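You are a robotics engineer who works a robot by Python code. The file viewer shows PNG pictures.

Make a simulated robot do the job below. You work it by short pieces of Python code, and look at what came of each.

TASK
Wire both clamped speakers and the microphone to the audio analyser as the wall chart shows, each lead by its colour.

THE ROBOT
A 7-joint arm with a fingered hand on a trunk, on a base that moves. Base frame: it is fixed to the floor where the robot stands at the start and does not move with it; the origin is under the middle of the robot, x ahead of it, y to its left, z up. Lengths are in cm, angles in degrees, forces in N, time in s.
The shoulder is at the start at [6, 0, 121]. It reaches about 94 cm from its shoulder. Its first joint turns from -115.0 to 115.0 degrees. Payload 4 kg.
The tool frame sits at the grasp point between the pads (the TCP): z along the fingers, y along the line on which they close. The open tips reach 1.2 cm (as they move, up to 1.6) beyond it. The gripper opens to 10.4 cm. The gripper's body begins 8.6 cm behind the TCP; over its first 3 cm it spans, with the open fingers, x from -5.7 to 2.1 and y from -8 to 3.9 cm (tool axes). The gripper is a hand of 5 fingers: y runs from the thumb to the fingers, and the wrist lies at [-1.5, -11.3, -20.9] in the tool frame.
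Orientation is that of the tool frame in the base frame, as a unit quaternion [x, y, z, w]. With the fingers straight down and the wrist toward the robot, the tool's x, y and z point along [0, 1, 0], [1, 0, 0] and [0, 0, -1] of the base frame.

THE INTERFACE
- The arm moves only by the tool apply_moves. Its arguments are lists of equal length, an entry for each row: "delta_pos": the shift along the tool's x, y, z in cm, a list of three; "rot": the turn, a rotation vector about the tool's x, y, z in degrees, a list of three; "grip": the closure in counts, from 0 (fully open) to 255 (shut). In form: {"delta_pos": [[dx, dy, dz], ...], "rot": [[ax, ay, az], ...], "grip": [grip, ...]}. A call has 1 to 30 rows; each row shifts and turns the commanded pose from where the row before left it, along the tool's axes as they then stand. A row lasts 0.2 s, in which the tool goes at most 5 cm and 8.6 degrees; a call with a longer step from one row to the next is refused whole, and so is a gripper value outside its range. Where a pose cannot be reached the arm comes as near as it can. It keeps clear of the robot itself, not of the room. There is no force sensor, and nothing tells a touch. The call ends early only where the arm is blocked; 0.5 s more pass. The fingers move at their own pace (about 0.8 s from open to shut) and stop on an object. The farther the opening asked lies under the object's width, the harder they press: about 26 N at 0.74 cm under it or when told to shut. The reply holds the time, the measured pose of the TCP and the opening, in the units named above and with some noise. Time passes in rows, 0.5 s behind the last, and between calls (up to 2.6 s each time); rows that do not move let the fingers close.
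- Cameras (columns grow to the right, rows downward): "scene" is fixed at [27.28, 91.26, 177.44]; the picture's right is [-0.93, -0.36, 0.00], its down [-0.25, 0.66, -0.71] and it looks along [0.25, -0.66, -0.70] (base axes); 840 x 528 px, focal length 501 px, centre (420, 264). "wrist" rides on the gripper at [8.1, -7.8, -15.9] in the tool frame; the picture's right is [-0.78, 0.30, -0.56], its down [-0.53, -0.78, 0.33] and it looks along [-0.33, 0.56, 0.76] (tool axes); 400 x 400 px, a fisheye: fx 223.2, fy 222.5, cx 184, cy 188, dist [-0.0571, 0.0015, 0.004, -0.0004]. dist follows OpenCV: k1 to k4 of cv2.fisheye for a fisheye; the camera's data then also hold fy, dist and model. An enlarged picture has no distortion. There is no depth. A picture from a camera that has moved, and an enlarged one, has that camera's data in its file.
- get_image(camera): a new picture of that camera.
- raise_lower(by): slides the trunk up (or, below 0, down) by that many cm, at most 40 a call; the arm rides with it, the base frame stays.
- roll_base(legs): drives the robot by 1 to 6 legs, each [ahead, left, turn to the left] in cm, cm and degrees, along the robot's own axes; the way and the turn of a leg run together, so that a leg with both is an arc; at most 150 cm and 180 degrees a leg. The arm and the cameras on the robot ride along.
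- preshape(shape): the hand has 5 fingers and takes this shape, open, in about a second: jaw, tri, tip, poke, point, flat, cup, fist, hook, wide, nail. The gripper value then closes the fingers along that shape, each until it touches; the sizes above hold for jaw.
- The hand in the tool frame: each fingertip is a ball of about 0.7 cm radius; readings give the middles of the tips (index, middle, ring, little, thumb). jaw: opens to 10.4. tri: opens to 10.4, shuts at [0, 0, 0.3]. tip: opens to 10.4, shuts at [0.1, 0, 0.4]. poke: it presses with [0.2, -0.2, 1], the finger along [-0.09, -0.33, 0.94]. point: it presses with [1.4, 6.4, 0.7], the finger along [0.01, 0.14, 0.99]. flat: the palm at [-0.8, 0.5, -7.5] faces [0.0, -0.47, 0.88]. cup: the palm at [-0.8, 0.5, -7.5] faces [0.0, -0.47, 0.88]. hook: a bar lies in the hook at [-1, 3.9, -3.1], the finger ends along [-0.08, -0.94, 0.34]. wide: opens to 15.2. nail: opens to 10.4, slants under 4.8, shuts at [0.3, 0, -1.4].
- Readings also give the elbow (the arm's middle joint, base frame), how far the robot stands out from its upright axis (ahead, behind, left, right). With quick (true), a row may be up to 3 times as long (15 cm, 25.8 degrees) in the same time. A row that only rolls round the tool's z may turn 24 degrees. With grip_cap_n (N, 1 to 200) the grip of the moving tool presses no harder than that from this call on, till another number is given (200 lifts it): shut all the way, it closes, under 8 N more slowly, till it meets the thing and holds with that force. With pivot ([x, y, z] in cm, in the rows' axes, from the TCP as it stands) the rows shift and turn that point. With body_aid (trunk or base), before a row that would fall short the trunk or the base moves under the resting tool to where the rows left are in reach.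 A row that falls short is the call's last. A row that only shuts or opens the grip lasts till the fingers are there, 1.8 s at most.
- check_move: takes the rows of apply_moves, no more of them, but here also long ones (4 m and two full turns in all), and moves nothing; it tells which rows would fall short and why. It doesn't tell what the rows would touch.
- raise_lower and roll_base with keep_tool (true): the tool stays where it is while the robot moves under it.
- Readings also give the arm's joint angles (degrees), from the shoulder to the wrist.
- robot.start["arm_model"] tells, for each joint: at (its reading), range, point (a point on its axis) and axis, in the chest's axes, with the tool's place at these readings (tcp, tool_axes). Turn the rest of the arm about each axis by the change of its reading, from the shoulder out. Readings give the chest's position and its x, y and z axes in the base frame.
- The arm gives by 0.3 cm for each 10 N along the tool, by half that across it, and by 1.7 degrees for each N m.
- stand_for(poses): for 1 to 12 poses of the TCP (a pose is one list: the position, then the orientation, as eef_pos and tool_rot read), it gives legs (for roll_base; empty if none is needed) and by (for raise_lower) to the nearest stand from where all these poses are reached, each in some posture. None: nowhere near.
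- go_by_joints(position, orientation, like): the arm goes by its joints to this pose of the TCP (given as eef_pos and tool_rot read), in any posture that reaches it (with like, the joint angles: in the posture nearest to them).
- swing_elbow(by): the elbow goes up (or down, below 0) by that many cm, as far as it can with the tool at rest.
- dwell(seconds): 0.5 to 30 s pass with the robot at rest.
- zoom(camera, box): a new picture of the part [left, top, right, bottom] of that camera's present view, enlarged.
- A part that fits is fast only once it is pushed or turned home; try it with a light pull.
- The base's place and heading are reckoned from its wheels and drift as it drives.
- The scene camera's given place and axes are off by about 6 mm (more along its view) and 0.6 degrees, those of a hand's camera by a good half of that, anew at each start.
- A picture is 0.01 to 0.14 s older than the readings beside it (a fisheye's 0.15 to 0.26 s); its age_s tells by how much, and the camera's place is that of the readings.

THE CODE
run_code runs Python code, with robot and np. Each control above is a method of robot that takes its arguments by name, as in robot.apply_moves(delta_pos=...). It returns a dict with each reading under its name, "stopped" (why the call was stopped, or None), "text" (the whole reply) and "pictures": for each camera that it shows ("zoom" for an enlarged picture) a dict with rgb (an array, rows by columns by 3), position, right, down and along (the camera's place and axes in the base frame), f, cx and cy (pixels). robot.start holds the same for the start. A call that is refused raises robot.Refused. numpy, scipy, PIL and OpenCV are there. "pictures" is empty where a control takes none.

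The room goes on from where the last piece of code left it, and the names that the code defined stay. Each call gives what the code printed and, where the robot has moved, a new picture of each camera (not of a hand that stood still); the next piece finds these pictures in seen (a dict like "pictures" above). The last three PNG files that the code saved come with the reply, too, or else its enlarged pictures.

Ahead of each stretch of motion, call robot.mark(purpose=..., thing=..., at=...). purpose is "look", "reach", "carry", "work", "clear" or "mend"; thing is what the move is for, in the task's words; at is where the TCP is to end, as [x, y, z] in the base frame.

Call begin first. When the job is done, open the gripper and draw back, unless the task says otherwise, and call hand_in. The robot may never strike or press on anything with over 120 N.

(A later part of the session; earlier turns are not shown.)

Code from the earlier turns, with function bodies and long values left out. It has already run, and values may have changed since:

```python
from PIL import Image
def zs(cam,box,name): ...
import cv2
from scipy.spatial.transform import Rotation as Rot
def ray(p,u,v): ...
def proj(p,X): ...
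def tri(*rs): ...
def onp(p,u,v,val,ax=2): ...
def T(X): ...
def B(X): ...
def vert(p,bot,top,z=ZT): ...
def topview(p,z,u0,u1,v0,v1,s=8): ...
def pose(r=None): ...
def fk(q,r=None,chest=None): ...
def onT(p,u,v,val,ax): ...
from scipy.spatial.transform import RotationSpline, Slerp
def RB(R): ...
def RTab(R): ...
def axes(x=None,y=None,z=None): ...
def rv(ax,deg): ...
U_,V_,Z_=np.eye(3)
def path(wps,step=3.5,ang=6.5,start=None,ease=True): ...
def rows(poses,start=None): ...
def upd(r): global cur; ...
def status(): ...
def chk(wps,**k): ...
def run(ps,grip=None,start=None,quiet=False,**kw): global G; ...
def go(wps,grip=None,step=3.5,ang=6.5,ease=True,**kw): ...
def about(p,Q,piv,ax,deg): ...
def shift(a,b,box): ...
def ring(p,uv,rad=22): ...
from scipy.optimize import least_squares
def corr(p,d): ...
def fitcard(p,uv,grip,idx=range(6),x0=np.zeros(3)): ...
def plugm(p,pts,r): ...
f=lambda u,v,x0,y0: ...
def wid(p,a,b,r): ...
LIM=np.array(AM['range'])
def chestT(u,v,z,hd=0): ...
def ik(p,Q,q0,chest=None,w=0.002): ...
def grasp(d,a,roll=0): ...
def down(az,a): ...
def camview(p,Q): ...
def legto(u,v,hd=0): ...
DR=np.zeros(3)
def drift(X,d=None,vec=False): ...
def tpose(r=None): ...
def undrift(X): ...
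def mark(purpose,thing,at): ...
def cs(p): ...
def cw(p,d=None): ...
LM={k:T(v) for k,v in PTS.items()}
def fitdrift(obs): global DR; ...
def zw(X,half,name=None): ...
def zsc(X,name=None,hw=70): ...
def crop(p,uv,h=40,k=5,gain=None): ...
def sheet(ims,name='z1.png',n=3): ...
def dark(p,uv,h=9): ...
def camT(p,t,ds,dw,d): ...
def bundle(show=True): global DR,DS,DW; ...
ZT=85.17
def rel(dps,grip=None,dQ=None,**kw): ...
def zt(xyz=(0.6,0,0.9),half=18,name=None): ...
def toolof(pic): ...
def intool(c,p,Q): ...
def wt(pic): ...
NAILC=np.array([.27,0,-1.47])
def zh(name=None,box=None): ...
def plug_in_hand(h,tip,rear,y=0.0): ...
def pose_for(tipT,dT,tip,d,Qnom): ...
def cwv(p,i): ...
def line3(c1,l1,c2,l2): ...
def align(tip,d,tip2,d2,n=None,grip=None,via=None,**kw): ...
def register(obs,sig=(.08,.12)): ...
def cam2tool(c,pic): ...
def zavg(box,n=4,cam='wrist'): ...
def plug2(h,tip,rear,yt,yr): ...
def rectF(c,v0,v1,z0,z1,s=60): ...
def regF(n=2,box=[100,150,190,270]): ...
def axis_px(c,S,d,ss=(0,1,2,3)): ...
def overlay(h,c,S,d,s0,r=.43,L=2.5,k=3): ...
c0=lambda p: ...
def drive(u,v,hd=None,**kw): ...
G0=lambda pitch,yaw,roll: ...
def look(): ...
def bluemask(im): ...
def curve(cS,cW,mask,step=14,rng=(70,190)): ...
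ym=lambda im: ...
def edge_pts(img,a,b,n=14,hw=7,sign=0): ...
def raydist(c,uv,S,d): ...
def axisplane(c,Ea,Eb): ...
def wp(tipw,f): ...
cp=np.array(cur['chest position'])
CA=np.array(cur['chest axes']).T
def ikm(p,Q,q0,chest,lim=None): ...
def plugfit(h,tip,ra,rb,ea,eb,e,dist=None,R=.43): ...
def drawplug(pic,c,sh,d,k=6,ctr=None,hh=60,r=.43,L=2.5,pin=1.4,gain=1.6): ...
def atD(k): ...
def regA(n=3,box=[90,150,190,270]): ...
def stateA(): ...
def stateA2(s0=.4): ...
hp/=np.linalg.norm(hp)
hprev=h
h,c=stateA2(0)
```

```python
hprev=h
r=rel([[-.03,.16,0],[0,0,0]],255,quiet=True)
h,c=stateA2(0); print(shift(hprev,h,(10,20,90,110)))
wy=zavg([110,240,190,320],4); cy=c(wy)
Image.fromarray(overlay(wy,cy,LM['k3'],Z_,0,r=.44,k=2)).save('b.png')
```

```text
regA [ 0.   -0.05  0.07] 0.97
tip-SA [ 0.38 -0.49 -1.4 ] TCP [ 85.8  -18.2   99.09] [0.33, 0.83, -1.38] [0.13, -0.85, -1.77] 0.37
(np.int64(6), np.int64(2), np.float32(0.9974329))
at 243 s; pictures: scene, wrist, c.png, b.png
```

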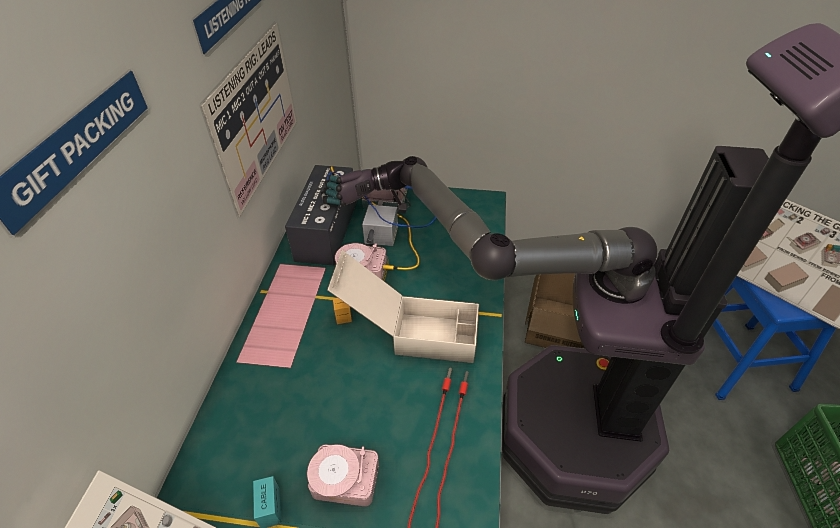

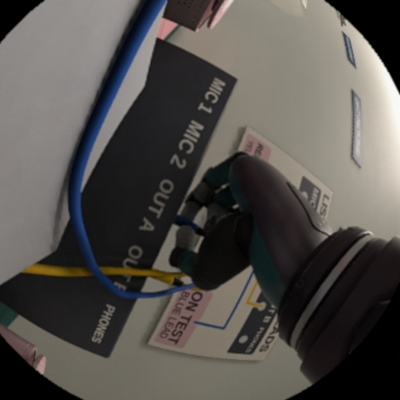

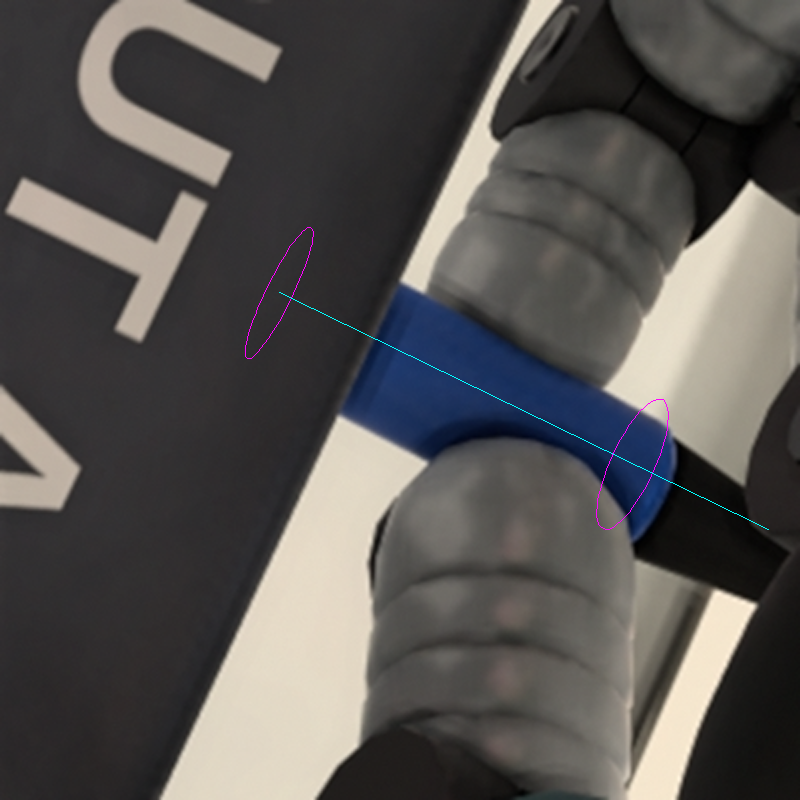

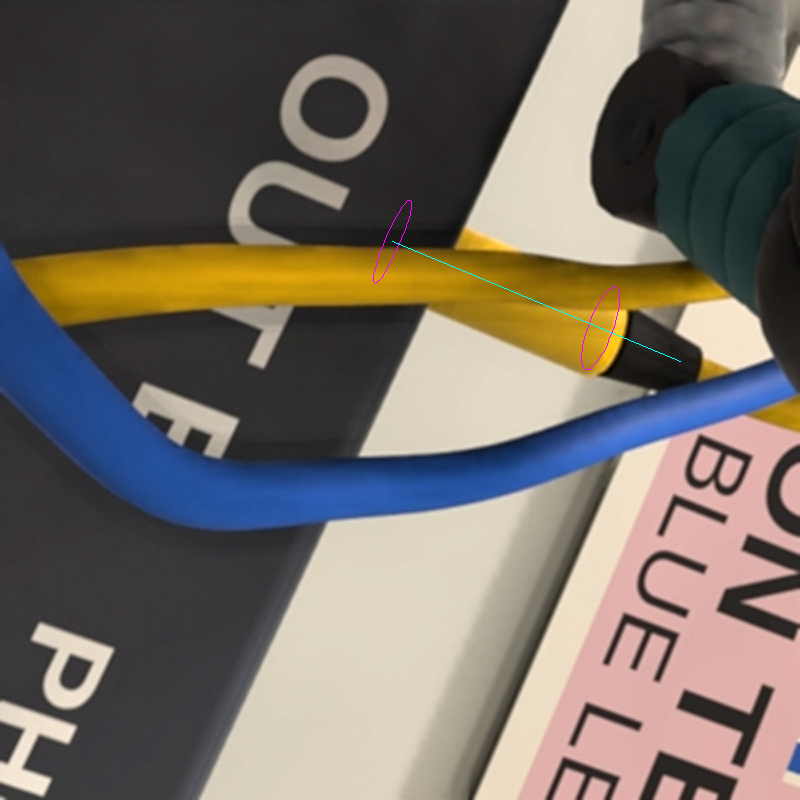

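```python
hprev=h
r=rel([[-.02,.14,.3],[-.02,.14,.3],[0,0,.25]],255,quiet=True)
h,c=stateA2(0); print(shift(hprev,h,(30,20,110,110)))
```

```text
regA [0.   0.05 0.07] 0.98
tip-SA [ 0.44 -0.37 -1.15] TCP [ 85.84 -18.17  99.44] [0.33, 0.83, -1.38] [0.25, -0.98, -1.61] 0.37
(np.int64(-26), np.int64(1), np.float32(0.99902976))
at 245 s; pictures: scene, wrist, c.png
```

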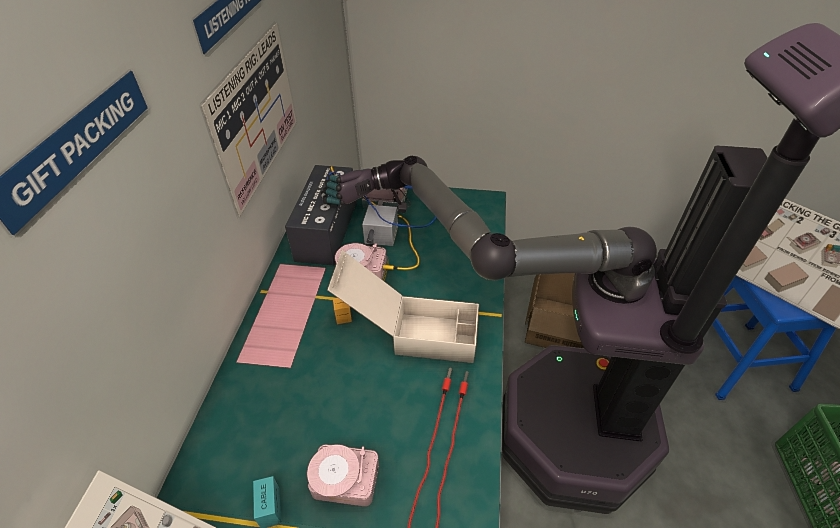

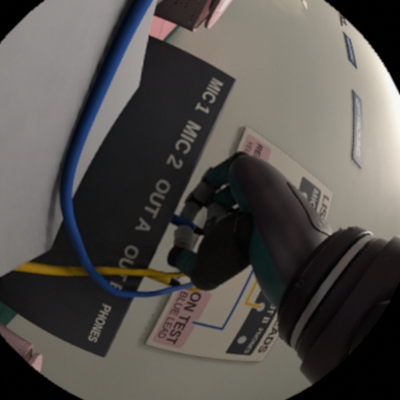

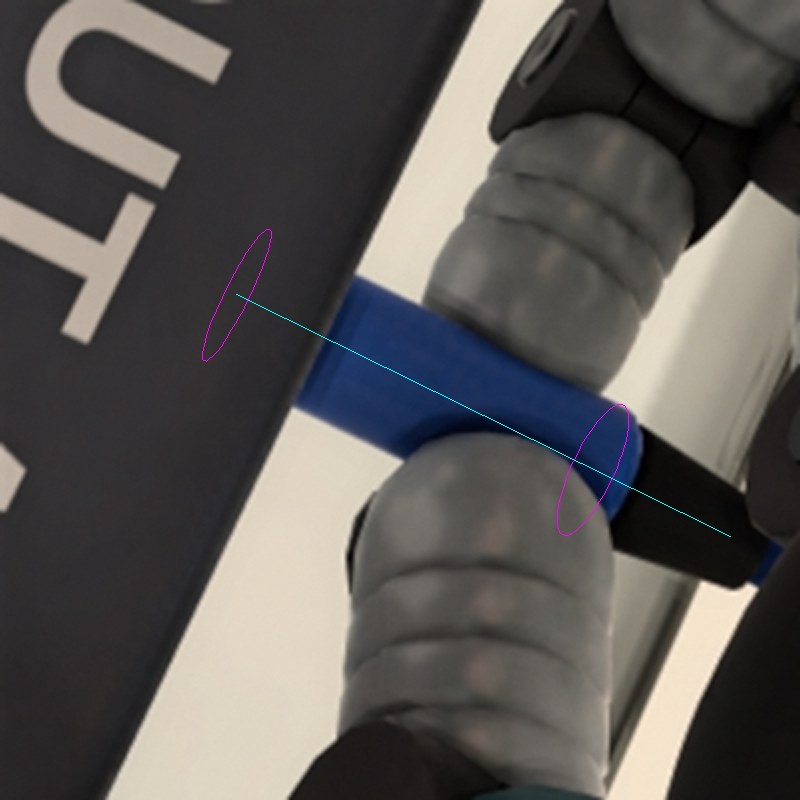

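```python
hprev=h
r=rel([[0,.05,.22]],255,quiet=True)
h,c=stateA2(0); print(shift(hprev,h,(30,20,110,110)))
s=zavg([290,140,470,253],3,'scene'); Image.fromarray(s['rgb']).save('a.png')
wv=zavg([0,0,400,400],1)
```

```text
regA [ 0.    0.03 -0.07] 0.98
tip-SA [ 0.38 -0.41 -1.1 ] TCP [ 85.6  -18.06  99.54] [0.33, 0.83, -1.38] [0.25, -0.98, -1.61] 0.35
(np.int64(-4), np.int64(-4), np.float32(0.99939746))
at 245 s; pictures: scene, wrist, c.png, a.png
```

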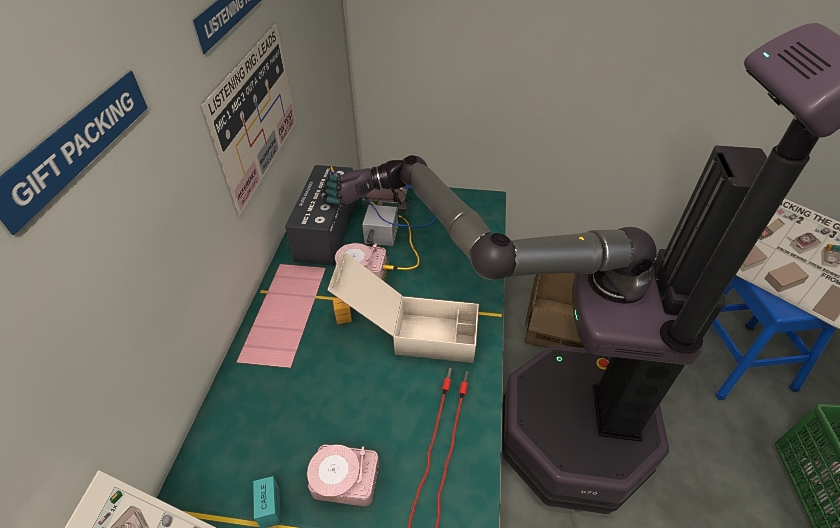

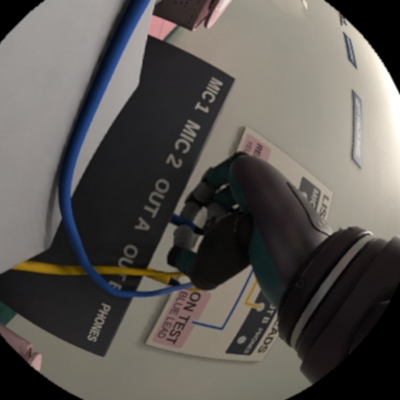

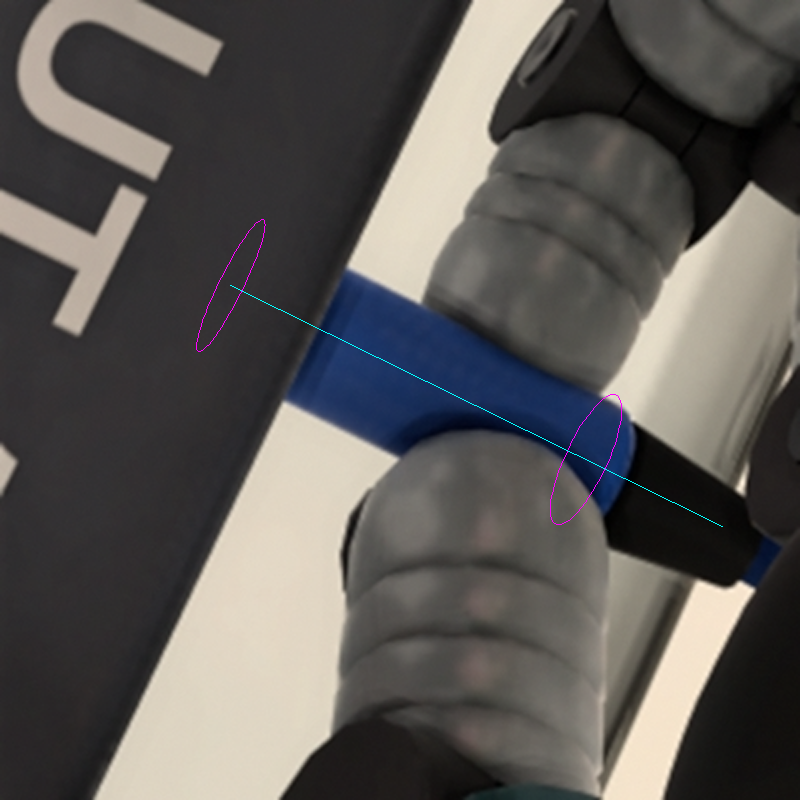

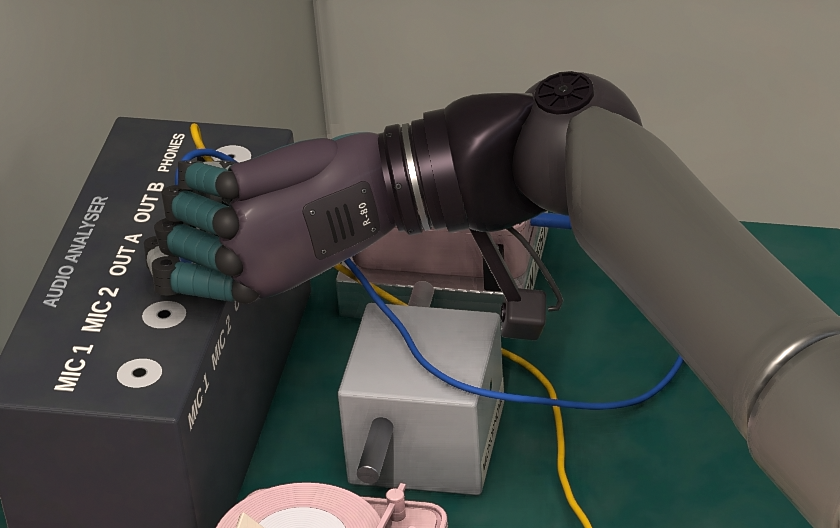

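```python
p,Q=tpose(); zz=Q.apply([0,0,1])
W=[(p-3*hp+[0,.1,.2],Q),(p-9*hp+[0,.8,2.0],rv(Q.apply([0,1,0]),8)*Q)]
print(W[-1][1].apply([0,0,1])); chk(W)
mark('clear','blue lead plug in OUT A',W[-1][0])
r=rel([[0,0,-.1]],208,quiet=True)
r=go(W,208,step=1.8)
s=zavg([290,140,470,253],3,'scene'); Image.fromarray(s['rgb']).save('a.png')
wv=zavg([0,100,260,360],2); Image.fromarray(cv2.resize(wv['rgb'],None,fx=2,fy=2)).save('b.png')
```

```text
[ 0.88 -0.36 -0.32]
4 every row is in reach
fingertips at the last pose, as now bent (base frame): [[78.0, 3.3, 101.8], [74.0, 2.9, 104.4], [73.8, 2.9, 106.2], [73.8, 2.7, 107.4], [77.5, 1.6, 101.9]]
t 249.4 stop None TCP(bench) [ 77.29 -14.13 101.84] x [-0.29  0.13 -0.95] z [ 0.88 -0.36 -0.32] open 1.98 
 q [-35.2, 71.5, -94.0, 92.2, 145.6, 76.3, -161.4] elbow [ 37.62  11.95 108.01] chest [ 4.2  -6.04 96.85] base [4.9, -4.91, 11.0]
 err [ 0.02 -0.27  0.3 ] 0.2
at 249 s; pictures: scene, wrist, a.png, b.png
```

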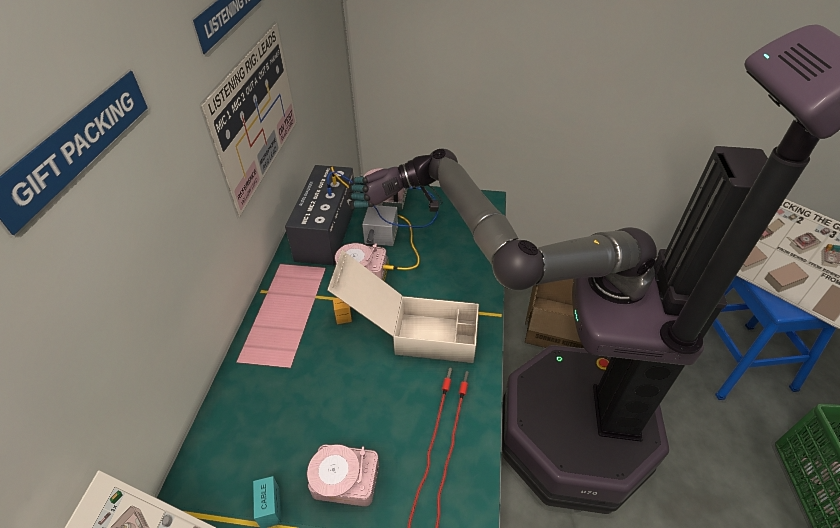

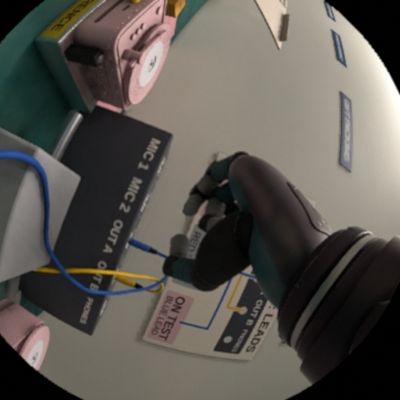

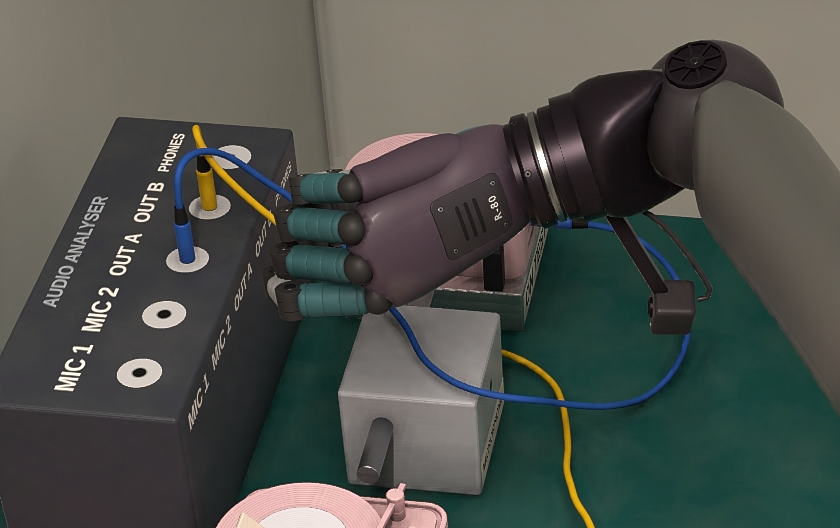

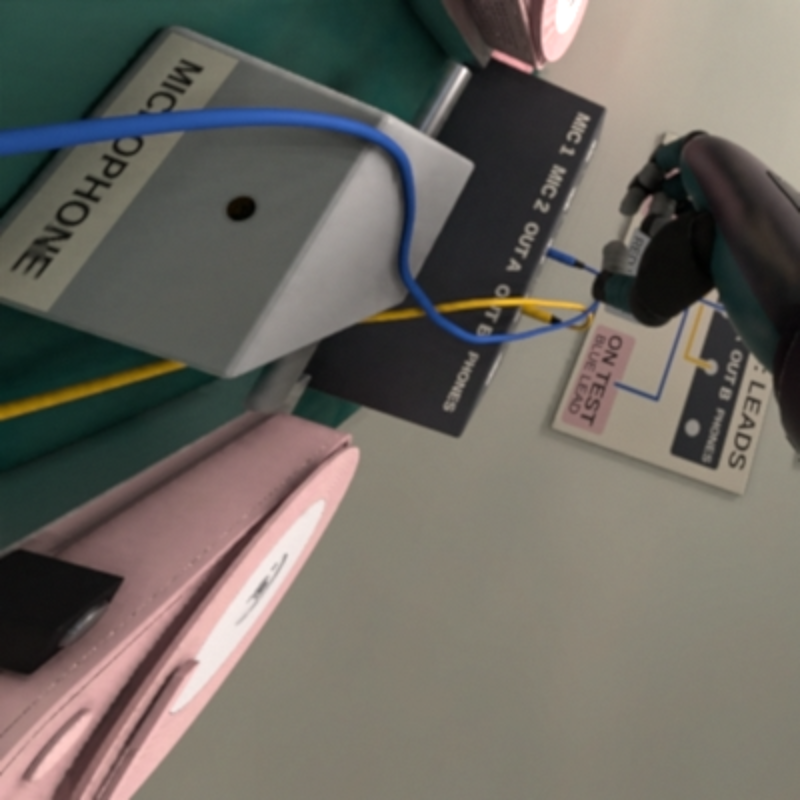

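```python
bm=lambda im:(im[...,2].astype(int)-im[...,0]>45)&(im[...,2].astype(int)-im[...,1]>25)
wv2=zavg([0,40,160,200],2); Image.fromarray(cv2.resize(wv2['rgb'],None,fx=2,fy=2)).save('b.png')
for wv_ in (wv,wv2):
    for a in sorted(curve(cs(s),cw(wv_),bm,30)): print(tuple(int(x) for x in a[0]),a[1])
    print()
print(proj(cw(wv),LM['mic']),dark(wv,(120,104)))
sr=zavg([400,350,520,426],4,'scene'); Image.fromarray(sr['rgb']).save('a.png')
```

```text
(178, 195) [[88.1, -27.6, 94.4]]
(181, 165) [[87.1, -26.3, 97.6]]
(183, 232) [[84.4, -17.5, 99.4], [88.0, -27.3, 91.9]]
(209, 150) [[83.1, -20.2, 103.2], [83.6, -21.5, 102.3], [83.9, -22.6, 101.5]]
(237, 161) [[81.4, -19.7, 103.0], [82.0, -21.4, 101.8], [82.3, -22.2, 101.2], [82.5, -23.0, 100.6]]
(263, 179) [[81.1, -22.9, 99.6], [81.4, -23.8, 98.9]]
(394, 311) [[73.3, -20.0, 93.1]]
(411, 336) [[72.0, -18.3, 92.7]]
(426, 362) [[70.7, -16.3, 92.6]]
(451, 380) [[69.0, -14.8, 92.6]]
(479, 391) [[67.3, -14.3, 92.5]]
(509, 397) [[65.7, -14.4, 92.1]]
(539, 400) [[64.2, -15.7, 91.0]]

(451, 380) [[69.0, -14.9, 92.6]]
(479, 391) [[67.3, -14.3, 92.5]]
(509, 397) [[65.7, -14.4, 92.1]]
(539, 400) [[64.2, -15.6, 91.0]]

[118.12 102.64] [120.28 104.09]
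at 249 s; pictures: b.png, a.png
```

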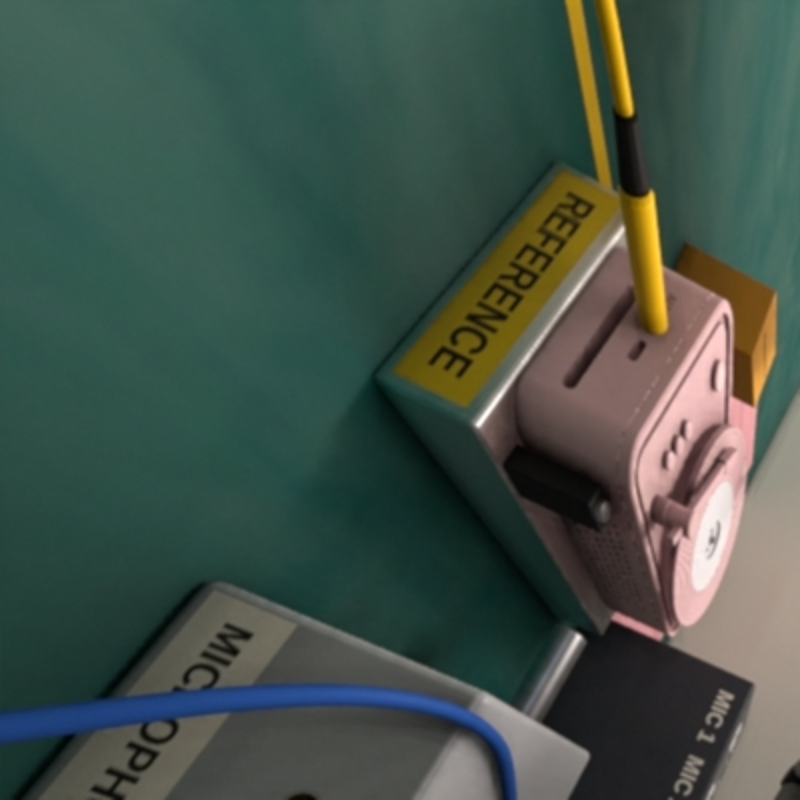

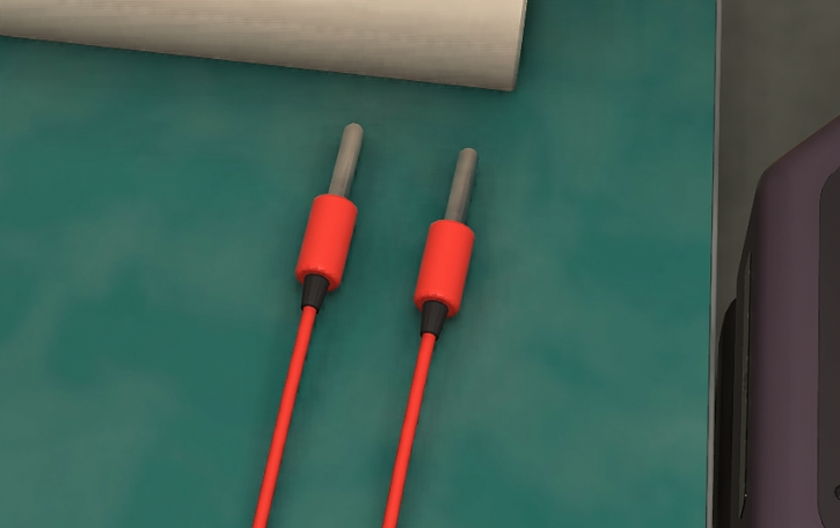

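```python
cS=cs(sr); zr=ZT+.7
R1=dict(tip=onp(cS,353.5,124,zr),sh=onp(cS,335,205,zr),rear=onp(cS,318,277,zr)); R2=dict(tip=onp(cS,469,149,zr),sh=onp(cS,452,230,zr),rear=onp(cS,438,302,zr))
for R in (R1,R2): print(R,np.linalg.norm(R['tip']-R['sh']),np.linalg.norm(R['sh']-R['rear']))
d1=R1['tip']-R1['rear']; d1/=np.linalg.norm(d1); print(d1)
Qg=grasp(d1,10); pin=R1['sh']-1.6*d1; pin[2]=ZT+.9; pg=pin-Qg.apply(NAILC); print(pg)
def chest(z): return (np.array([cp[0],cp[1],z]),CA)
def ikn(p,Q,q0,ch,wl=.05,wq=.01):
    P=B(undrift(p));M=RB(Rot.from_euler('z',-DR[2],degrees=True)*Q).as_matrix(); q0=np.array(q0,float)
    def f(q):
        a,b,pts=fk(q,chest=ch)
        return np.r_[10*(a-P),np.degrees(Rot.from_matrix(b.T@M).as_rotvec())*5,wl*np.maximum(0,np.abs(q-LIM.mean(1))-(np.diff(LIM,axis=1)[:,0]/2-20)),wq*(q-q0),.002*q[2]]
    s=least_squares(f,q0); q=s.x; return q,np.min(np.minimum(q-LIM[:,0],LIM[:,1]-q)),drift(T(fk(q,chest=ch)[2][3])),np.linalg.norm(s.fun[:6])
def postures(p,Q,ch,n=40):
    rng=np.random.default_rng(0); out=[]
    for i in range(n):
        q0=rng.uniform(LIM[:,0],LIM[:,1])*.8; q0[1]=rng.uniform(10,100); q0[2]=rng.uniform(-60,60); q0[3]=rng.uniform(40,130)
        q,m,el,e=ikn(p,Q,q0,ch,wq=.0005)
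        if e<.3 and m>0 and all(np.abs(q-o[0]).max()>25 for o in out): out.append((q,m,el))
    for q,m,el in sorted(out,key=lambda o:-o[1]): print(q.round(0),round(m),el.round(0))
    return out
for z in (116,135):
    print(z); postures(pg,Qg,chest(z))
```

```text
{'tip': array([48.38, 23.52, 85.87]), 'sh': array([48.68, 26.47, 85.87]), 'rear': array([48.95, 29.01, 85.87])} 2.967706895822095 2.5498743017984906
{'tip': array([44.76, 23.95, 85.87]), 'sh': array([45.08, 26.87, 85.87]), 'rear': array([45.32, 29.37, 85.87])} 2.938861991058185 2.514035699516253
[-0.1  -0.99  0.  ]
[48.85 28.08 84.58]
116
[ -37.   77.    2.   45.   16.   92. -138.] 23 [ 37.  14. 124.]
[-18.  88.  57.  45. 144. -95.  62.] 20 [ 43.   4. 117.]
[ -45.   79.  -20.   45. -144.  -95.   35.] 20 [ 34.  18. 123.]
135
at 249 s; pictures: none, as the robot has not moved
```

```python
def gz(az,a,roll=0): return grasp(rv(Z_,az).apply(U_),a,roll)
Qm=gz(0,10,25); pm=LM['mic']-U_*(3+1.6+2)-Qm.apply([.27,0,-1.2]); print(pm)
def chain(q0,segs,p0,Q0,verbose=True):
    q=np.array(q0,float); worst=99; st=(p0,Q0)
    for z,W in segs:
        if W is None: continue
        if isinstance(W,(int,float)): st=(st[0]+[0,0,W],st[1]); continue
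        ps=path(W,step=5,ang=8,start=st,ease=False)
        for i,(p_,Q_) in enumerate(ps):
            q,m,el,e=ikn(p_,Q_,q,chest(z),wq=.02); worst=min(worst,m)
            if verbose and (i%3==2 or i==len(ps)-1): print(z,p_.round(0),q.round(0),round(m),el.round(0),round(e,1))
        st=ps[-1]
    return q,worst
A=np.array
segs=[(116,[(A([48,29,100.]),gz(-80,15)),(A([47,30,120.]),gz(-35,30,10)),(A([46,30,140.]),gz(10,45,20))]),(141,25),
 (141,[(A([47,4,165.]),gz(0,45,20))]),(116,-25),
 (116,[(A([45,-8,135.]),gz(0,42,22)),(A([42,-20,122.]),gz(5,35,25)),(A([44,-27,112.]),gz(10,25,25)),(A([51,-24,103.]),gz(10,15,25)),(A([56,-18.5,95.]),gz(3,10,25)),(pm,Qm)])]
for q0 in ([-37,77,2,45,16,92,-138],[-18,88,57,45,144,-95,62],[-45,79,-20,45,-144,-95,35]):
    print(chain(q0,segs,pg,Qg)); print()
```

```text
[ 60.65 -17.03  88.97]
116 [48. 29. 99.] [ -41.   67.    5.   42.    6.  110. -140.] 5 [ 34.  14. 130.] 0.0
116 [ 47.  30. 110.] [ -49.   57.    1.   41.   -8.  119. -154.] -4 [ 29.  16. 135.] 0.0
116 [ 47.  30. 119.] [ -53.   46.    9.   48.  -29.  118. -167.] -3 [ 25.  14. 140.] 0.0
116 [ 47.  30. 130.] [ -48.   32.   26.   57.  -49.  114. -179.] -7 [ 22.   7. 146.] 0.0
116 [ 46.  30. 140.] [ -28.   23.   56.   62.  -64.  107. -193.] -21 [ 22.   0. 148.] 0.0
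141 [ 46.  17. 165.] [  22.   23.  104.   80.  -67.  110. -190.] -18 [ 22. -11. 173.] 0.0
141 [ 47.   4. 165.] [  55.   32.  130.   91.  -71.  113. -194.] -22 [ 20. -21. 171.] 0.0
116 [ 45.  -9. 134.] [  78.   51.  143.  108.  -73.  111. -202.] -30 [ 15. -33. 138.] 0.0
116 [ 42. -19. 123.] [  92.   74.  140.  122.  -78.  106. -220.] -48 [  8. -40. 126.] 0.1
116 [ 44. -27. 111.] [  96.   86.  120.  118.  -90.   98. -246.] -74 [  6. -41. 119.] 0.1
116 [ 53. -22. 100.] [  78.   76.   93.  109.  -91.   83. -239.] -67 [ 17. -39. 125.] 0.1
116 [ 61. -17.  89.] [  55.   75.   69.   96.  -92.   70. -224.] -52 [ 29. -34. 125.] 0.1
(array([  54.62,   74.84,   69.11,   95.63,  -91.66,   69.54, -224.15]), np.float64(-73.58956022409188))

116 [48. 29. 99.] [ -25.   75.   55.   42.  148. -114.   57.] 1 [ 40.   8. 125.] 0.0
116 [ 47.  30. 110.] [ -37.   61.   38.   41.  148. -123.   38.] -8 [ 34.  12. 133.] 0.0
116 [ 47.  30. 119.] [ -50.   46.   15.   48.  148. -119.   15.] -4 [ 26.  13. 140.] 0.0
116 [ 47.  30. 130.] [ -65.   30.   -5.   57.  145. -108.   -6.] 7 [ 17.  10. 146.] 0.0
116 [ 46.  30. 140.] [-71.  16. -11.  62. 140. -95. -23.] 20 [ 13.   3. 150.] 0.0
141 [ 46.  17. 165.] [-68.   0. -14.  80. 138. -92. -23.] 18 [ 10.  -6. 176.] 0.0
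141 [ 47.   4. 165.] [-57. -13. -15.  91. 136. -88. -29.] 5 [  5. -13. 175.] 0.0
116 [ 45.  -9. 134.] [-30. -26. -14. 108. 145. -71. -50.] -8 [ -4. -14. 147.] 0.0
116 [ 42. -19. 123.] [-18. -28. -31. 122. 155. -52. -80.] -10 [ -6. -11. 147.] 0.0
116 [ 44. -27. 111.] [ -65.  -19.  -93.  118.  154.  -39. -103.] -1 [  5. -16. 149.] 0.0
116 [ 53. -22. 100.] [-118.  -35. -129.  109.  128.  -42.  -73.] -17 [ 19. -24. 145.] 0.0
116 [ 61. -17.  89.] [-137.  -58. -133.   96.  108.  -50.  -47.] -40 [ 31. -27. 134.] 0.0
(array([-136.69,  -58.22, -133.44,   95.66,  107.94,  -50.14,  -47.34]), np.float64(-40.21693928461631))

116 [48. 29. 99.] [ -52.   69.  -28.   42. -149. -113.   29.] 2 [ 30.  19. 129.] 0.0
116 [ 47.  30. 110.] [ -66.   64.  -51.   41. -153. -122.    8.] -7 [ 23.  22. 131.] 0.0
116 [ 47.  30. 119.] [ -82.   63.  -80.   48. -153. -117.  -20.] -2 [ 14.  25. 132.] 0.0
116 [ 47.  30. 130.] [ -95.   62. -105.   57. -149. -107.  -45.] 8 [  7.  25. 132.] 0.0
116 [ 46.  30. 140.] [-100.   59. -122.   62. -137.  -96.  -68.] 12 [  5.  23. 134.] 0.0
141 [ 46.  17. 165.] [-100.   61. -134.   80. -136.  -93.  -84.] 12 [  5.  24. 158.] 0.0
141 [ 47.   4. 165.] [ -98.   56. -138.   91. -141.  -85.  -95.] 9 [  6.  22. 161.] 0.0
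116 [ 45.  -9. 134.] [ -93.   49. -143.  108. -140.  -75. -117.] 4 [  8.  20. 139.] 0.0
116 [ 42. -19. 123.] [ -76.   41. -136.  122. -129.  -67. -149.] 11 [ 16.  16. 142.] 0.0
116 [ 44. -27. 111.] [ -37.   17.  -85.  118. -142.  -42. -157.] 15 [ 18.  -0. 150.] 0.0
116 [ 53. -22. 100.] [ -22.   38.  -56.  109. -136.  -38. -149.] 23 [ 30.   2. 144.] 0.0
116 [ 61. -17.  89.] [ -23.   59.  -48.   96. -129.  -37. -131.] 35 [ 37.   5. 134.] 0.0
(array([ -22.96,   59.07,  -48.08,   95.64, -128.93,  -37.08, -130.73]), np.float64(-6.925031572203281))
at 249 s; pictures: none, as the robot has not moved
```

```python
def mk(z0,z1,pitch,hu=48):
    dz=z1-z0
    return [(z0,[(A([48.5,29,93.]),gz(-85,12)),(A([48,29,101.]),gz(-45,18,10)),(A([48,29,112.]),gz(0,30,20)),(A([47.5,29,128.]),gz(25,pitch,25)),(A([47,29,165.-dz]),gz(30,pitch,25))]),(z1,float(dz)),
     (z1,[(A([hu,4,165.]),gz(10,pitch,25)),(A([hu,3,153.]),gz(10,pitch,25)),(A([hu-2,-8,139.]),gz(5,pitch-5,25)),(A([43,-20,125.]),gz(0,35,25)),(A([45,-27,113.]),gz(0,25,25)),(A([51,-24,103.]),gz(0,15,25)),(A([56,-18.5,95.]),gz(0,10,25)),(pm,Qm)])]
for z0,z1,pt in ((116,116,55),(122,122,55),(116,130,55)):
    print('==',z0,z1,pt)
    q,m,el,e=ikn(pg,Qg,[-45,79,-20,45,-144,-95,35],chest(z0)); print(q.round(0),m,e)
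    print(chain(q,mk(z0,z1,pt),pg,Qg))
```

```text
== 116 116 55
[ -45.   79.  -20.   45. -144.  -95.   35.] 19.57543674585054 0.0004183748292488077
116 [48. 29. 96.] [ -55.   71.  -31.   44. -149. -109.   22.] 6 [ 29.  21. 127.] 0.0
116 [ 48.  29. 100.] [ -71.   68.  -53.   56. -149. -103.   -3.] 12 [ 20.  24. 129.] 0.0
116 [ 48.  29. 104.] [ -88.   67.  -73.   70. -146.  -92.  -28.] 18 [ 11.  26. 130.] 0.0
116 [ 48.  29. 110.] [-101.   63.  -85.   85. -145.  -76.  -50.] 11 [  4.  24. 132.] 0.0
116 [ 48.  29. 121.] [-111.   72. -111.   97. -125.  -69.  -75.] 1 [ -2.  25. 127.] 0.0
116 [ 47.  29. 135.] [-101.   74. -135.   88. -109.  -85.  -88.] 11 [  3.  27. 125.] 0.0
116 [ 47.  29. 150.] [ -97.   52. -132.   60. -122.  -92.  -82.] 15 [  6.  21. 138.] 0.0
116 [ 47.  29. 165.] [ -60.   30. -106.    0. -116. -109.  -61.] -2 [ 18.   9. 146.] 25.8
116 [ 48.  14. 165.] [ -65.   25. -110.   15. -133. -112.  -72.] 3 [ 16.   7. 148.] 0.0
116 [ 48.   3. 160.] [ -92.   29. -133.   51. -146.  -96.  -85.] 14 [  9.  11. 147.] 0.0
116 [ 47.  -1. 147.] [ -97.   46. -145.   88. -136.  -82. -102.] 2 [  7.  19. 140.] 0.0
116 [ 45. -11. 136.] [ -91.   47. -145.  108. -133.  -74. -121.] 2 [  9.  19. 140.] 0.0
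116 [ 43. -20. 125.] [ -72.   41. -133.  117. -131.  -68. -143.] 14 [ 17.  16. 142.] 0.0
116 [ 45. -27. 112.] [ -43.   30.  -95.  118. -131.  -49. -153.] 19 [ 23.   6. 146.] 0.0
116 [ 53. -22. 100.] [ -31.   48.  -70.  110. -124.  -47. -148.] 24 [ 32.   7. 139.] 0.0
116 [ 61. -17.  89.] [ -28.   65.  -57.   96. -117.  -43. -137.] 35 [ 38.   8. 131.] 0.0
(array([ -28.16,   65.13,  -57.43,   95.64, -117.12,  -43.47, -137.14]), np.float64(-1.9018024766484771))
== 122 122 55
[ -44.   87.  -19.   39. -144.  -93.   35.] 20.21883360148496 0.0005843698347451262
122 [48. 29. 96.] [ -54.   77.  -31.   43. -148. -104.   21.] 11 [ 30.  21. 130.] 0.0
122 [ 48.  29. 100.] [ -71.   73.  -50.   56. -147.  -97.   -2.] 17 [ 21.  25. 132.] 0.0
122 [ 48.  29. 104.] [ -87.   70.  -67.   72. -146.  -85.  -25.] 18 [ 12.  27. 134.] 0.0
122 [ 48.  29. 110.] [-100.   64.  -77.   88. -146.  -68.  -47.] 12 [  4.  25. 137.] 0.0
122 [ 48.  29. 121.] [-116.   58.  -92.  102. -144.  -49.  -59.] -4 [ -3.  21. 141.] 0.0
122 [ 47.  29. 135.] [-105.   80. -131.   97. -108.  -80.  -89.] 7 [  1.  27. 128.] 0.0
122 [ 47.  29. 150.] [-100.   61. -135.   74. -116.  -88.  -86.] 12 [  5.  24. 139.] 0.0
122 [ 47.  29. 165.] [ -81.   37. -118.   26. -126. -103.  -71.] 12 [ 13.  14. 150.] 0.0
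122 [ 48.  14. 165.] [ -94.   34. -128.   48. -142.  -97.  -80.] 18 [  8.  13. 151.] 0.0
122 [ 48.   3. 160.] [ -98.   38. -140.   69. -142.  -88.  -91.] 7 [  7.  15. 150.] 0.0
122 [ 47.  -1. 147.] [ -97.   53. -144.  100. -131.  -77. -107.] 3 [  6.  22. 143.] 0.0
122 [ 45. -11. 136.] [ -91.   51. -142.  119. -128.  -68. -126.] 5 [  9.  21. 144.] 0.0
122 [ 43. -20. 125.] [ -73.   40. -128.  126. -127.  -58. -146.] 19 [ 16.  15. 149.] 0.0
122 [ 45. -27. 112.] [ -31.   27.  -77.  122. -128.  -36. -156.] 16 [ 23.   2. 153.] 0.0
122 [ 53. -22. 100.] [ -22.   48.  -55.  111. -123.  -34. -148.] 24 [ 34.   3. 146.] 0.0
122 [ 61. -17.  89.] [ -22.   67.  -46.   94. -119.  -34. -136.] 36 [ 40.   5. 135.] 0.0
(array([ -21.77,   67.26,  -45.96,   93.73, -119.28,  -33.64, -135.96]), np.float64(-6.535585882677637))
== 116 130 55
[ -45.   79.  -20.   45. -144.  -95.   35.] 19.57543674585054 0.0004183748292488077
116 [48. 29. 96.] [ -54.   71.  -31.   44. -149. -109.   22.] 6 [ 29.  20. 127.] 0.0
116 [48. 29. 99.] [ -70.   68.  -51.   55. -149. -103.   -1.] 12 [ 21.  24. 129.] 0.0
116 [ 48.  29. 104.] [ -86.   67.  -72.   68. -146.  -94.  -26.] 18 [ 12.  26. 129.] 0.0
116 [ 48.  29. 109.] [ -99.   64.  -84.   82. -145.  -79.  -47.] 13 [  5.  25. 131.] 0.0
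116 [ 48.  29. 118.] [-112.   65. -103.   95. -135.  -66.  -67.] 0 [ -2.  23. 131.] 0.0
116 [ 47.  29. 132.] [-102.   79. -134.   93. -107.  -84.  -89.] 10 [  3.  27. 123.] 0.0
116 [ 47.  29. 146.] [ -99.   58. -134.   69. -118.  -89.  -86.] 13 [  5.  23. 135.] 0.0
116 [ 47.  29. 151.] [ -96.   50. -131.   57. -122.  -93.  -82.] 16 [  7.  20. 138.] 0.0
130 [ 48.  14. 165.] [-100.   47. -138.   71. -133.  -89.  -89.] 9 [  6.  19. 154.] 0.0
130 [ 48.   3. 160.] [ -98.   49. -143.   88. -134.  -82.  -98.] 4 [  6.  20. 153.] 0.0
130 [ 47.  -1. 147.] [ -97.   62. -141.  114. -123.  -72. -112.] 6 [  6.  24. 147.] 0.0
130 [ 45. -11. 136.] [ -90.   55. -135.  130. -119.  -59. -132.] 12 [ 10.  22. 150.] 0.0
130 [ 43. -20. 125.] [ -70.   33. -114.  135. -119.  -41. -153.] 17 [ 16.  12. 159.] 0.0
130 [ 45. -27. 112.] [   4.   24.  -34.  126. -126.  -15. -161.] 11 [ 24.  -7. 162.] 0.0
130 [ 53. -22. 100.] [  -4.   50.  -29.  110. -131.  -17. -144.] 28 [ 36.  -5. 153.] 0.0
130 [ 61. -17.  89.] [ -12.   72.  -30.   89. -129.  -21. -129.] 35 [ 42.   0. 141.] 0.0
(array([ -11.56,   72.15,  -30.36,   88.56, -129.39,  -21.04, -129.46]), np.float64(0.35459399151699245))
at 249 s; pictures: none, as the robot has not moved
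```

```python
BASE=[4,-6]
def chest(z): 
    o=B(undrift([BASE[0]+.15,BASE[1],0])); return (np.array([o[0],o[1],z]),CA)
def mk(z0,z1,pitch,hu=49):
    dz=z1-z0
    return [(z0,[(A([48.5,29,93.]),gz(-85,12)),(A([48,29,102.]),gz(-55,18,5)),(A([48,29,115.]),gz(-20,30,15)),(A([48,29,130.]),gz(5,pitch,20)),(A([48,29,165.-dz]),gz(15,pitch,20))]),(z1,float(dz)),
     (z1,[(A([hu,4,165.]),gz(0,pitch,20)),(A([hu,3,153.]),gz(0,pitch,20)),(A([hu-2,-8,139.]),gz(-5,pitch-5,25)),(A([44,-20,125.]),gz(-5,35,25)),(A([46,-27,113.]),gz(-5,25,25)),(A([51,-24,103.]),gz(0,15,25)),(A([56,-18.5,95.]),gz(0,10,25)),(pm,Qm)])]
for BASE in ([2,8],[-2,8],[2,16]):
  for z0,z1,pt in ((118,130,45),(126,126,45)):
    q,m,el,e=ikn(pg,Qg,[-45,79,-20,45,-144,-95,35],chest(z0)); print('==',BASE,z0,z1,pt,q.round(0),round(m),round(e,1))
    q,wst=chain(q,mk(z0,z1,pt),pg,Qg,BASE==[2,8] and z0==126); print(q.round(0),wst)
    pf,Qf=pose_for(A([4.8,-.2,-.2]),A([.985,0,.17]),LM['k1']+[0,0,-3],-Z_,down(-22,10)); q,m,el,e=ikn(pf,Qf,[-20,80,-60,75,-20,-60,0],chest(z1)); print('  MIC2',q.round(0),round(m),el.round(0),round(e,1))
```

```text
== [2, 8] 118 130 45 [ -40.   74.  -28.   64. -145.  -88.   15.] 19 0.0
[   9.   75.  -26.   74. -141.  -26. -133.] 10.586709408179885
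  MIC2 [  2. 102. -57.  46.  -7. -63. -26.] 44 [ 42.   6. 123.] 0.0
== [2, 8] 126 126 45 [ -37.   84.  -25.   57. -144.  -83.   17.] 20 0.0
126 [48. 29. 96.] [ -54.   73.  -41.   67. -146.  -92.    1.] 18 [ 28.  35. 136.] 0.0
126 [ 48.  29. 103.] [ -72.   72.  -61.   79. -146.  -87.  -20.] 18 [ 18.  39. 137.] 0.0
126 [ 48.  29. 111.] [ -90.   69.  -78.   94. -145.  -75.  -41.] 19 [  8.  41. 139.] 0.0
126 [ 48.  29. 121.] [-105.   65.  -96.  107. -143.  -61.  -60.] 7 [ -0.  39. 141.] 0.0
126 [ 48.  29. 136.] [ -99.   77. -128.  104. -121.  -79.  -93.] 13 [  3.  42. 134.] 0.0
126 [ 48.  29. 150.] [ -97.   59. -134.   84. -130.  -87.  -95.] 13 [  5.  38. 144.] 0.0
126 [ 48.  29. 165.] [ -87.   36. -121.   46. -143. -101.  -86.] 14 [ 10.  28. 154.] 0.0
126 [ 49.  14. 165.] [ -83.   32. -129.   56. -146.  -96.  -96.] 18 [ 11.  27. 156.] 0.0
126 [ 49.   4. 160.] [ -79.   33. -133.   71. -145.  -86. -105.] 14 [ 12.  27. 155.] 0.0
126 [ 48.  -1. 147.] [ -86.   38. -133.   99. -143.  -68. -112.] 14 [ 10.  29. 154.] 0.0
126 [ 46. -11. 136.] [ -75.   26. -125.  111. -144.  -53. -124.] 20 [ 12.  23. 157.] 0.0
126 [ 44. -20. 125.] [ -29.   18.  -84.  115. -136.  -39. -146.] 26 [ 17.  13. 159.] 0.0
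126 [ 46. -27. 112.] [  16.   34.  -40.  104. -132.  -33. -157.] 15 [ 27.   2. 155.] 0.0
126 [ 53. -22. 100.] [  14.   51.  -31.   94. -140.  -29. -149.] 23 [ 35.   1. 148.] 0.0
126 [ 61. -17.  89.] [   6.   71.  -30.   77. -138.  -29. -136.] 26 [ 41.   4. 137.] 0.0
[   6.   71.  -30.   77. -138.  -29. -136.] 4.1523478341414375
  MIC2 [ -0.  98. -59.  52.  -9. -65. -23.] 50 [ 43.   8. 121.] 0.0
== [-2, 8] 118 130 45 [ -36.   79.  -29.   52. -145.  -94.   17.] 19 0.0
[   6.   81.  -34.   64. -136.  -34. -131.] 12.306002996016502
  MIC2 [  9. 105. -57.  28. -10. -53. -24.] 26 [ 37.   3. 121.] 0.0
== [-2, 8] 126 126 45 [ -33.   89.  -26.   43. -144.  -90.   19.] 20 0.0
[   3.   77.  -38.   68. -132.  -37. -133.] 8.976481971027383
  MIC2 [  5. 100. -58.  37. -11. -56. -21.] 35 [ 38.   5. 120.] 0.0
== [2, 16] 118 130 45 [ -37.   73.  -33.   72. -145.  -85.    5.] 19 0.0
[  19.   79.  -27.   63. -144.  -31. -137.] 10.414625074422446
  MIC2 [ 16. 105. -58.  29. -14. -60. -22.] 27 [ 40.   6. 121.] 0.0
== [2, 16] 126 126 45 [ -33.   82.  -28.   65. -144.  -80.    7.] 20 0.0
[  17.   74.  -28.   67. -143.  -33. -137.] 6.768954863529331
  MIC2 [ 13. 100. -60.  37. -14. -63. -20.] 35 [ 42.   8. 120.] 0.0
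at 249 s; pictures: none, as the robot has not moved
```

```python
BASE=[4,8]
q,m,el,e=ikn(pg,Qg,[-45,79,-20,45,-144,-95,35],chest(118)); QPICK=q; print(q.round(0),m); print(chain(q,mk(118,130,45),pg,Qg,False))
q,m,el,e=ikn(pg,Qg,[-18,88,57,45,144,-95,62],chest(118)); print(q.round(0),m); print(chain(q,mk(118,130,45),pg,Qg,False))
p,Q=tpose(); Qs=down(0,55)
KN=A([.1,-3.3,-1.6])
def kn(X): return A(X,float)-Qs.apply(KN)
W=[(A([69,-9.5,101.]),Slerp([0,1],Rot.concatenate([Q,Qs]))(.6)),(kn([64.6,-11.3,94.5]),Qs),(kn([64.6,-11.5,90.3]),Qs)]
W2=[(kn([64.6,-24.2,90.3]),Qs)]
print(W,Qs.as_matrix().round(2)); chk(W+W2)
for w_ in (W[-1],W2[-1]):
    print([ (w_[0]+Qs.apply(x)).round(1).tolist() for x in ([.1,-3.3,-1.6],[.9,2.4,-2.3],[1.3,3.8,-4],[-1.1,1,-3.6],[-2.8,1,-4.5],[8.1,-7.8,-15.9],[-1.5,-11.3,-20.9])])
```

```text
[ -42.   72.  -27.   69. -144.  -85.   15.] 19.511296135212717
(array([  10.77,   72.94,  -23.84,   78.78, -142.46,  -22.13, -135.24]), np.float64(8.151434774984097))
[  2.  82.  53.  69. 142. -86.  58.] 22.332425748568
(array([-128.85,  -78.11, -141.69,   78.8 ,   99.1 ,  -40.1 ,  -60.72]), np.float64(-60.113424512824324))
[(array([ 69. ,  -9.5, 101. ]), Rotation.from_matrix(array([[-0.64,  0.15,  0.75],
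                            [ 0.08,  0.99, -0.14],
                            [-0.76, -0.03, -0.65]]))), (array([65.6 , -8.  , 93.25]), Rotation.from_matrix(array([[-0.82,  0.  ,  0.57],
                            [ 0.  ,  1.  ,  0.  ],
                            [-0.57,  0.  , -0.82]]))), (array([65.6 , -8.2 , 89.05]), Rotation.from_matrix(array([[-0.82,  0.  ,  0.57],
                            [ 0.  ,  1.  ,  0.  ],
                            [-0.57,  0.  , -0.82]])))] [[-0.82  0.    0.57]
 [ 0.    1.    0.  ]
 [-0.57  0.   -0.82]]
14 every row is in reach
fingertips at the last pose, as now bent (base frame): [[67.7, -5.4, 89.9], [67.2, -7.7, 93.3], [68.0, -7.8, 95.0], [68.7, -7.9, 96.0], [68.3, -8.7, 90.1]]
[[64.6, -11.5, 90.3], [63.5, -5.8, 90.4], [62.2, -4.4, 91.6], [64.4, -7.2, 92.6], [65.3, -7.2, 94.3], [49.8, -16.0, 97.4], [54.8, -19.5, 107.0]]
[[64.6, -24.2, 90.3], [63.5, -18.5, 90.4], [62.2, -17.1, 91.6], [64.4, -19.9, 92.6], [65.3, -19.9, 94.3], [49.8, -28.7, 97.4], [54.8, -32.2, 107.0]]
at 249 s; pictures: scene, wrist
```

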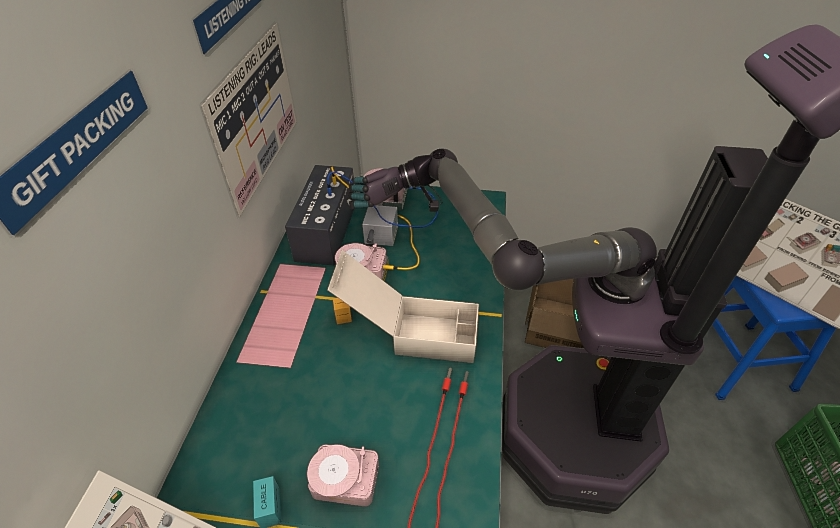

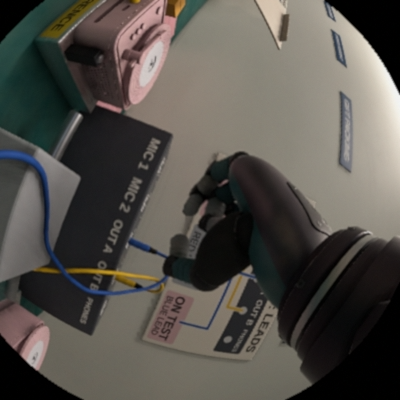

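```python
mark('reach','blue cord in front of the microphone socket',W[-1][0])
r=go(W,245,step=2.6)
s=zavg([330,160,470,248],2,'scene'); Image.fromarray(s['rgb']).save('a.png')
```

```text
t 252.2 stop None TCP(bench) [65.58 -8.13 88.92] x [-0.82 -0.   -0.57] z [ 0.57  0.   -0.82] open 0.46 
 q [-31.5, 63.5, -81.6, 93.2, 109.6, 99.7, -160.0] elbow [ 36.9    9.24 112.43] chest [ 4.19 -6.05 96.81] base [4.9, -4.91, 11.0]
 err [-0.02  0.07 -0.13] 0.27
at 252 s; pictures: scene, wrist, a.png
```

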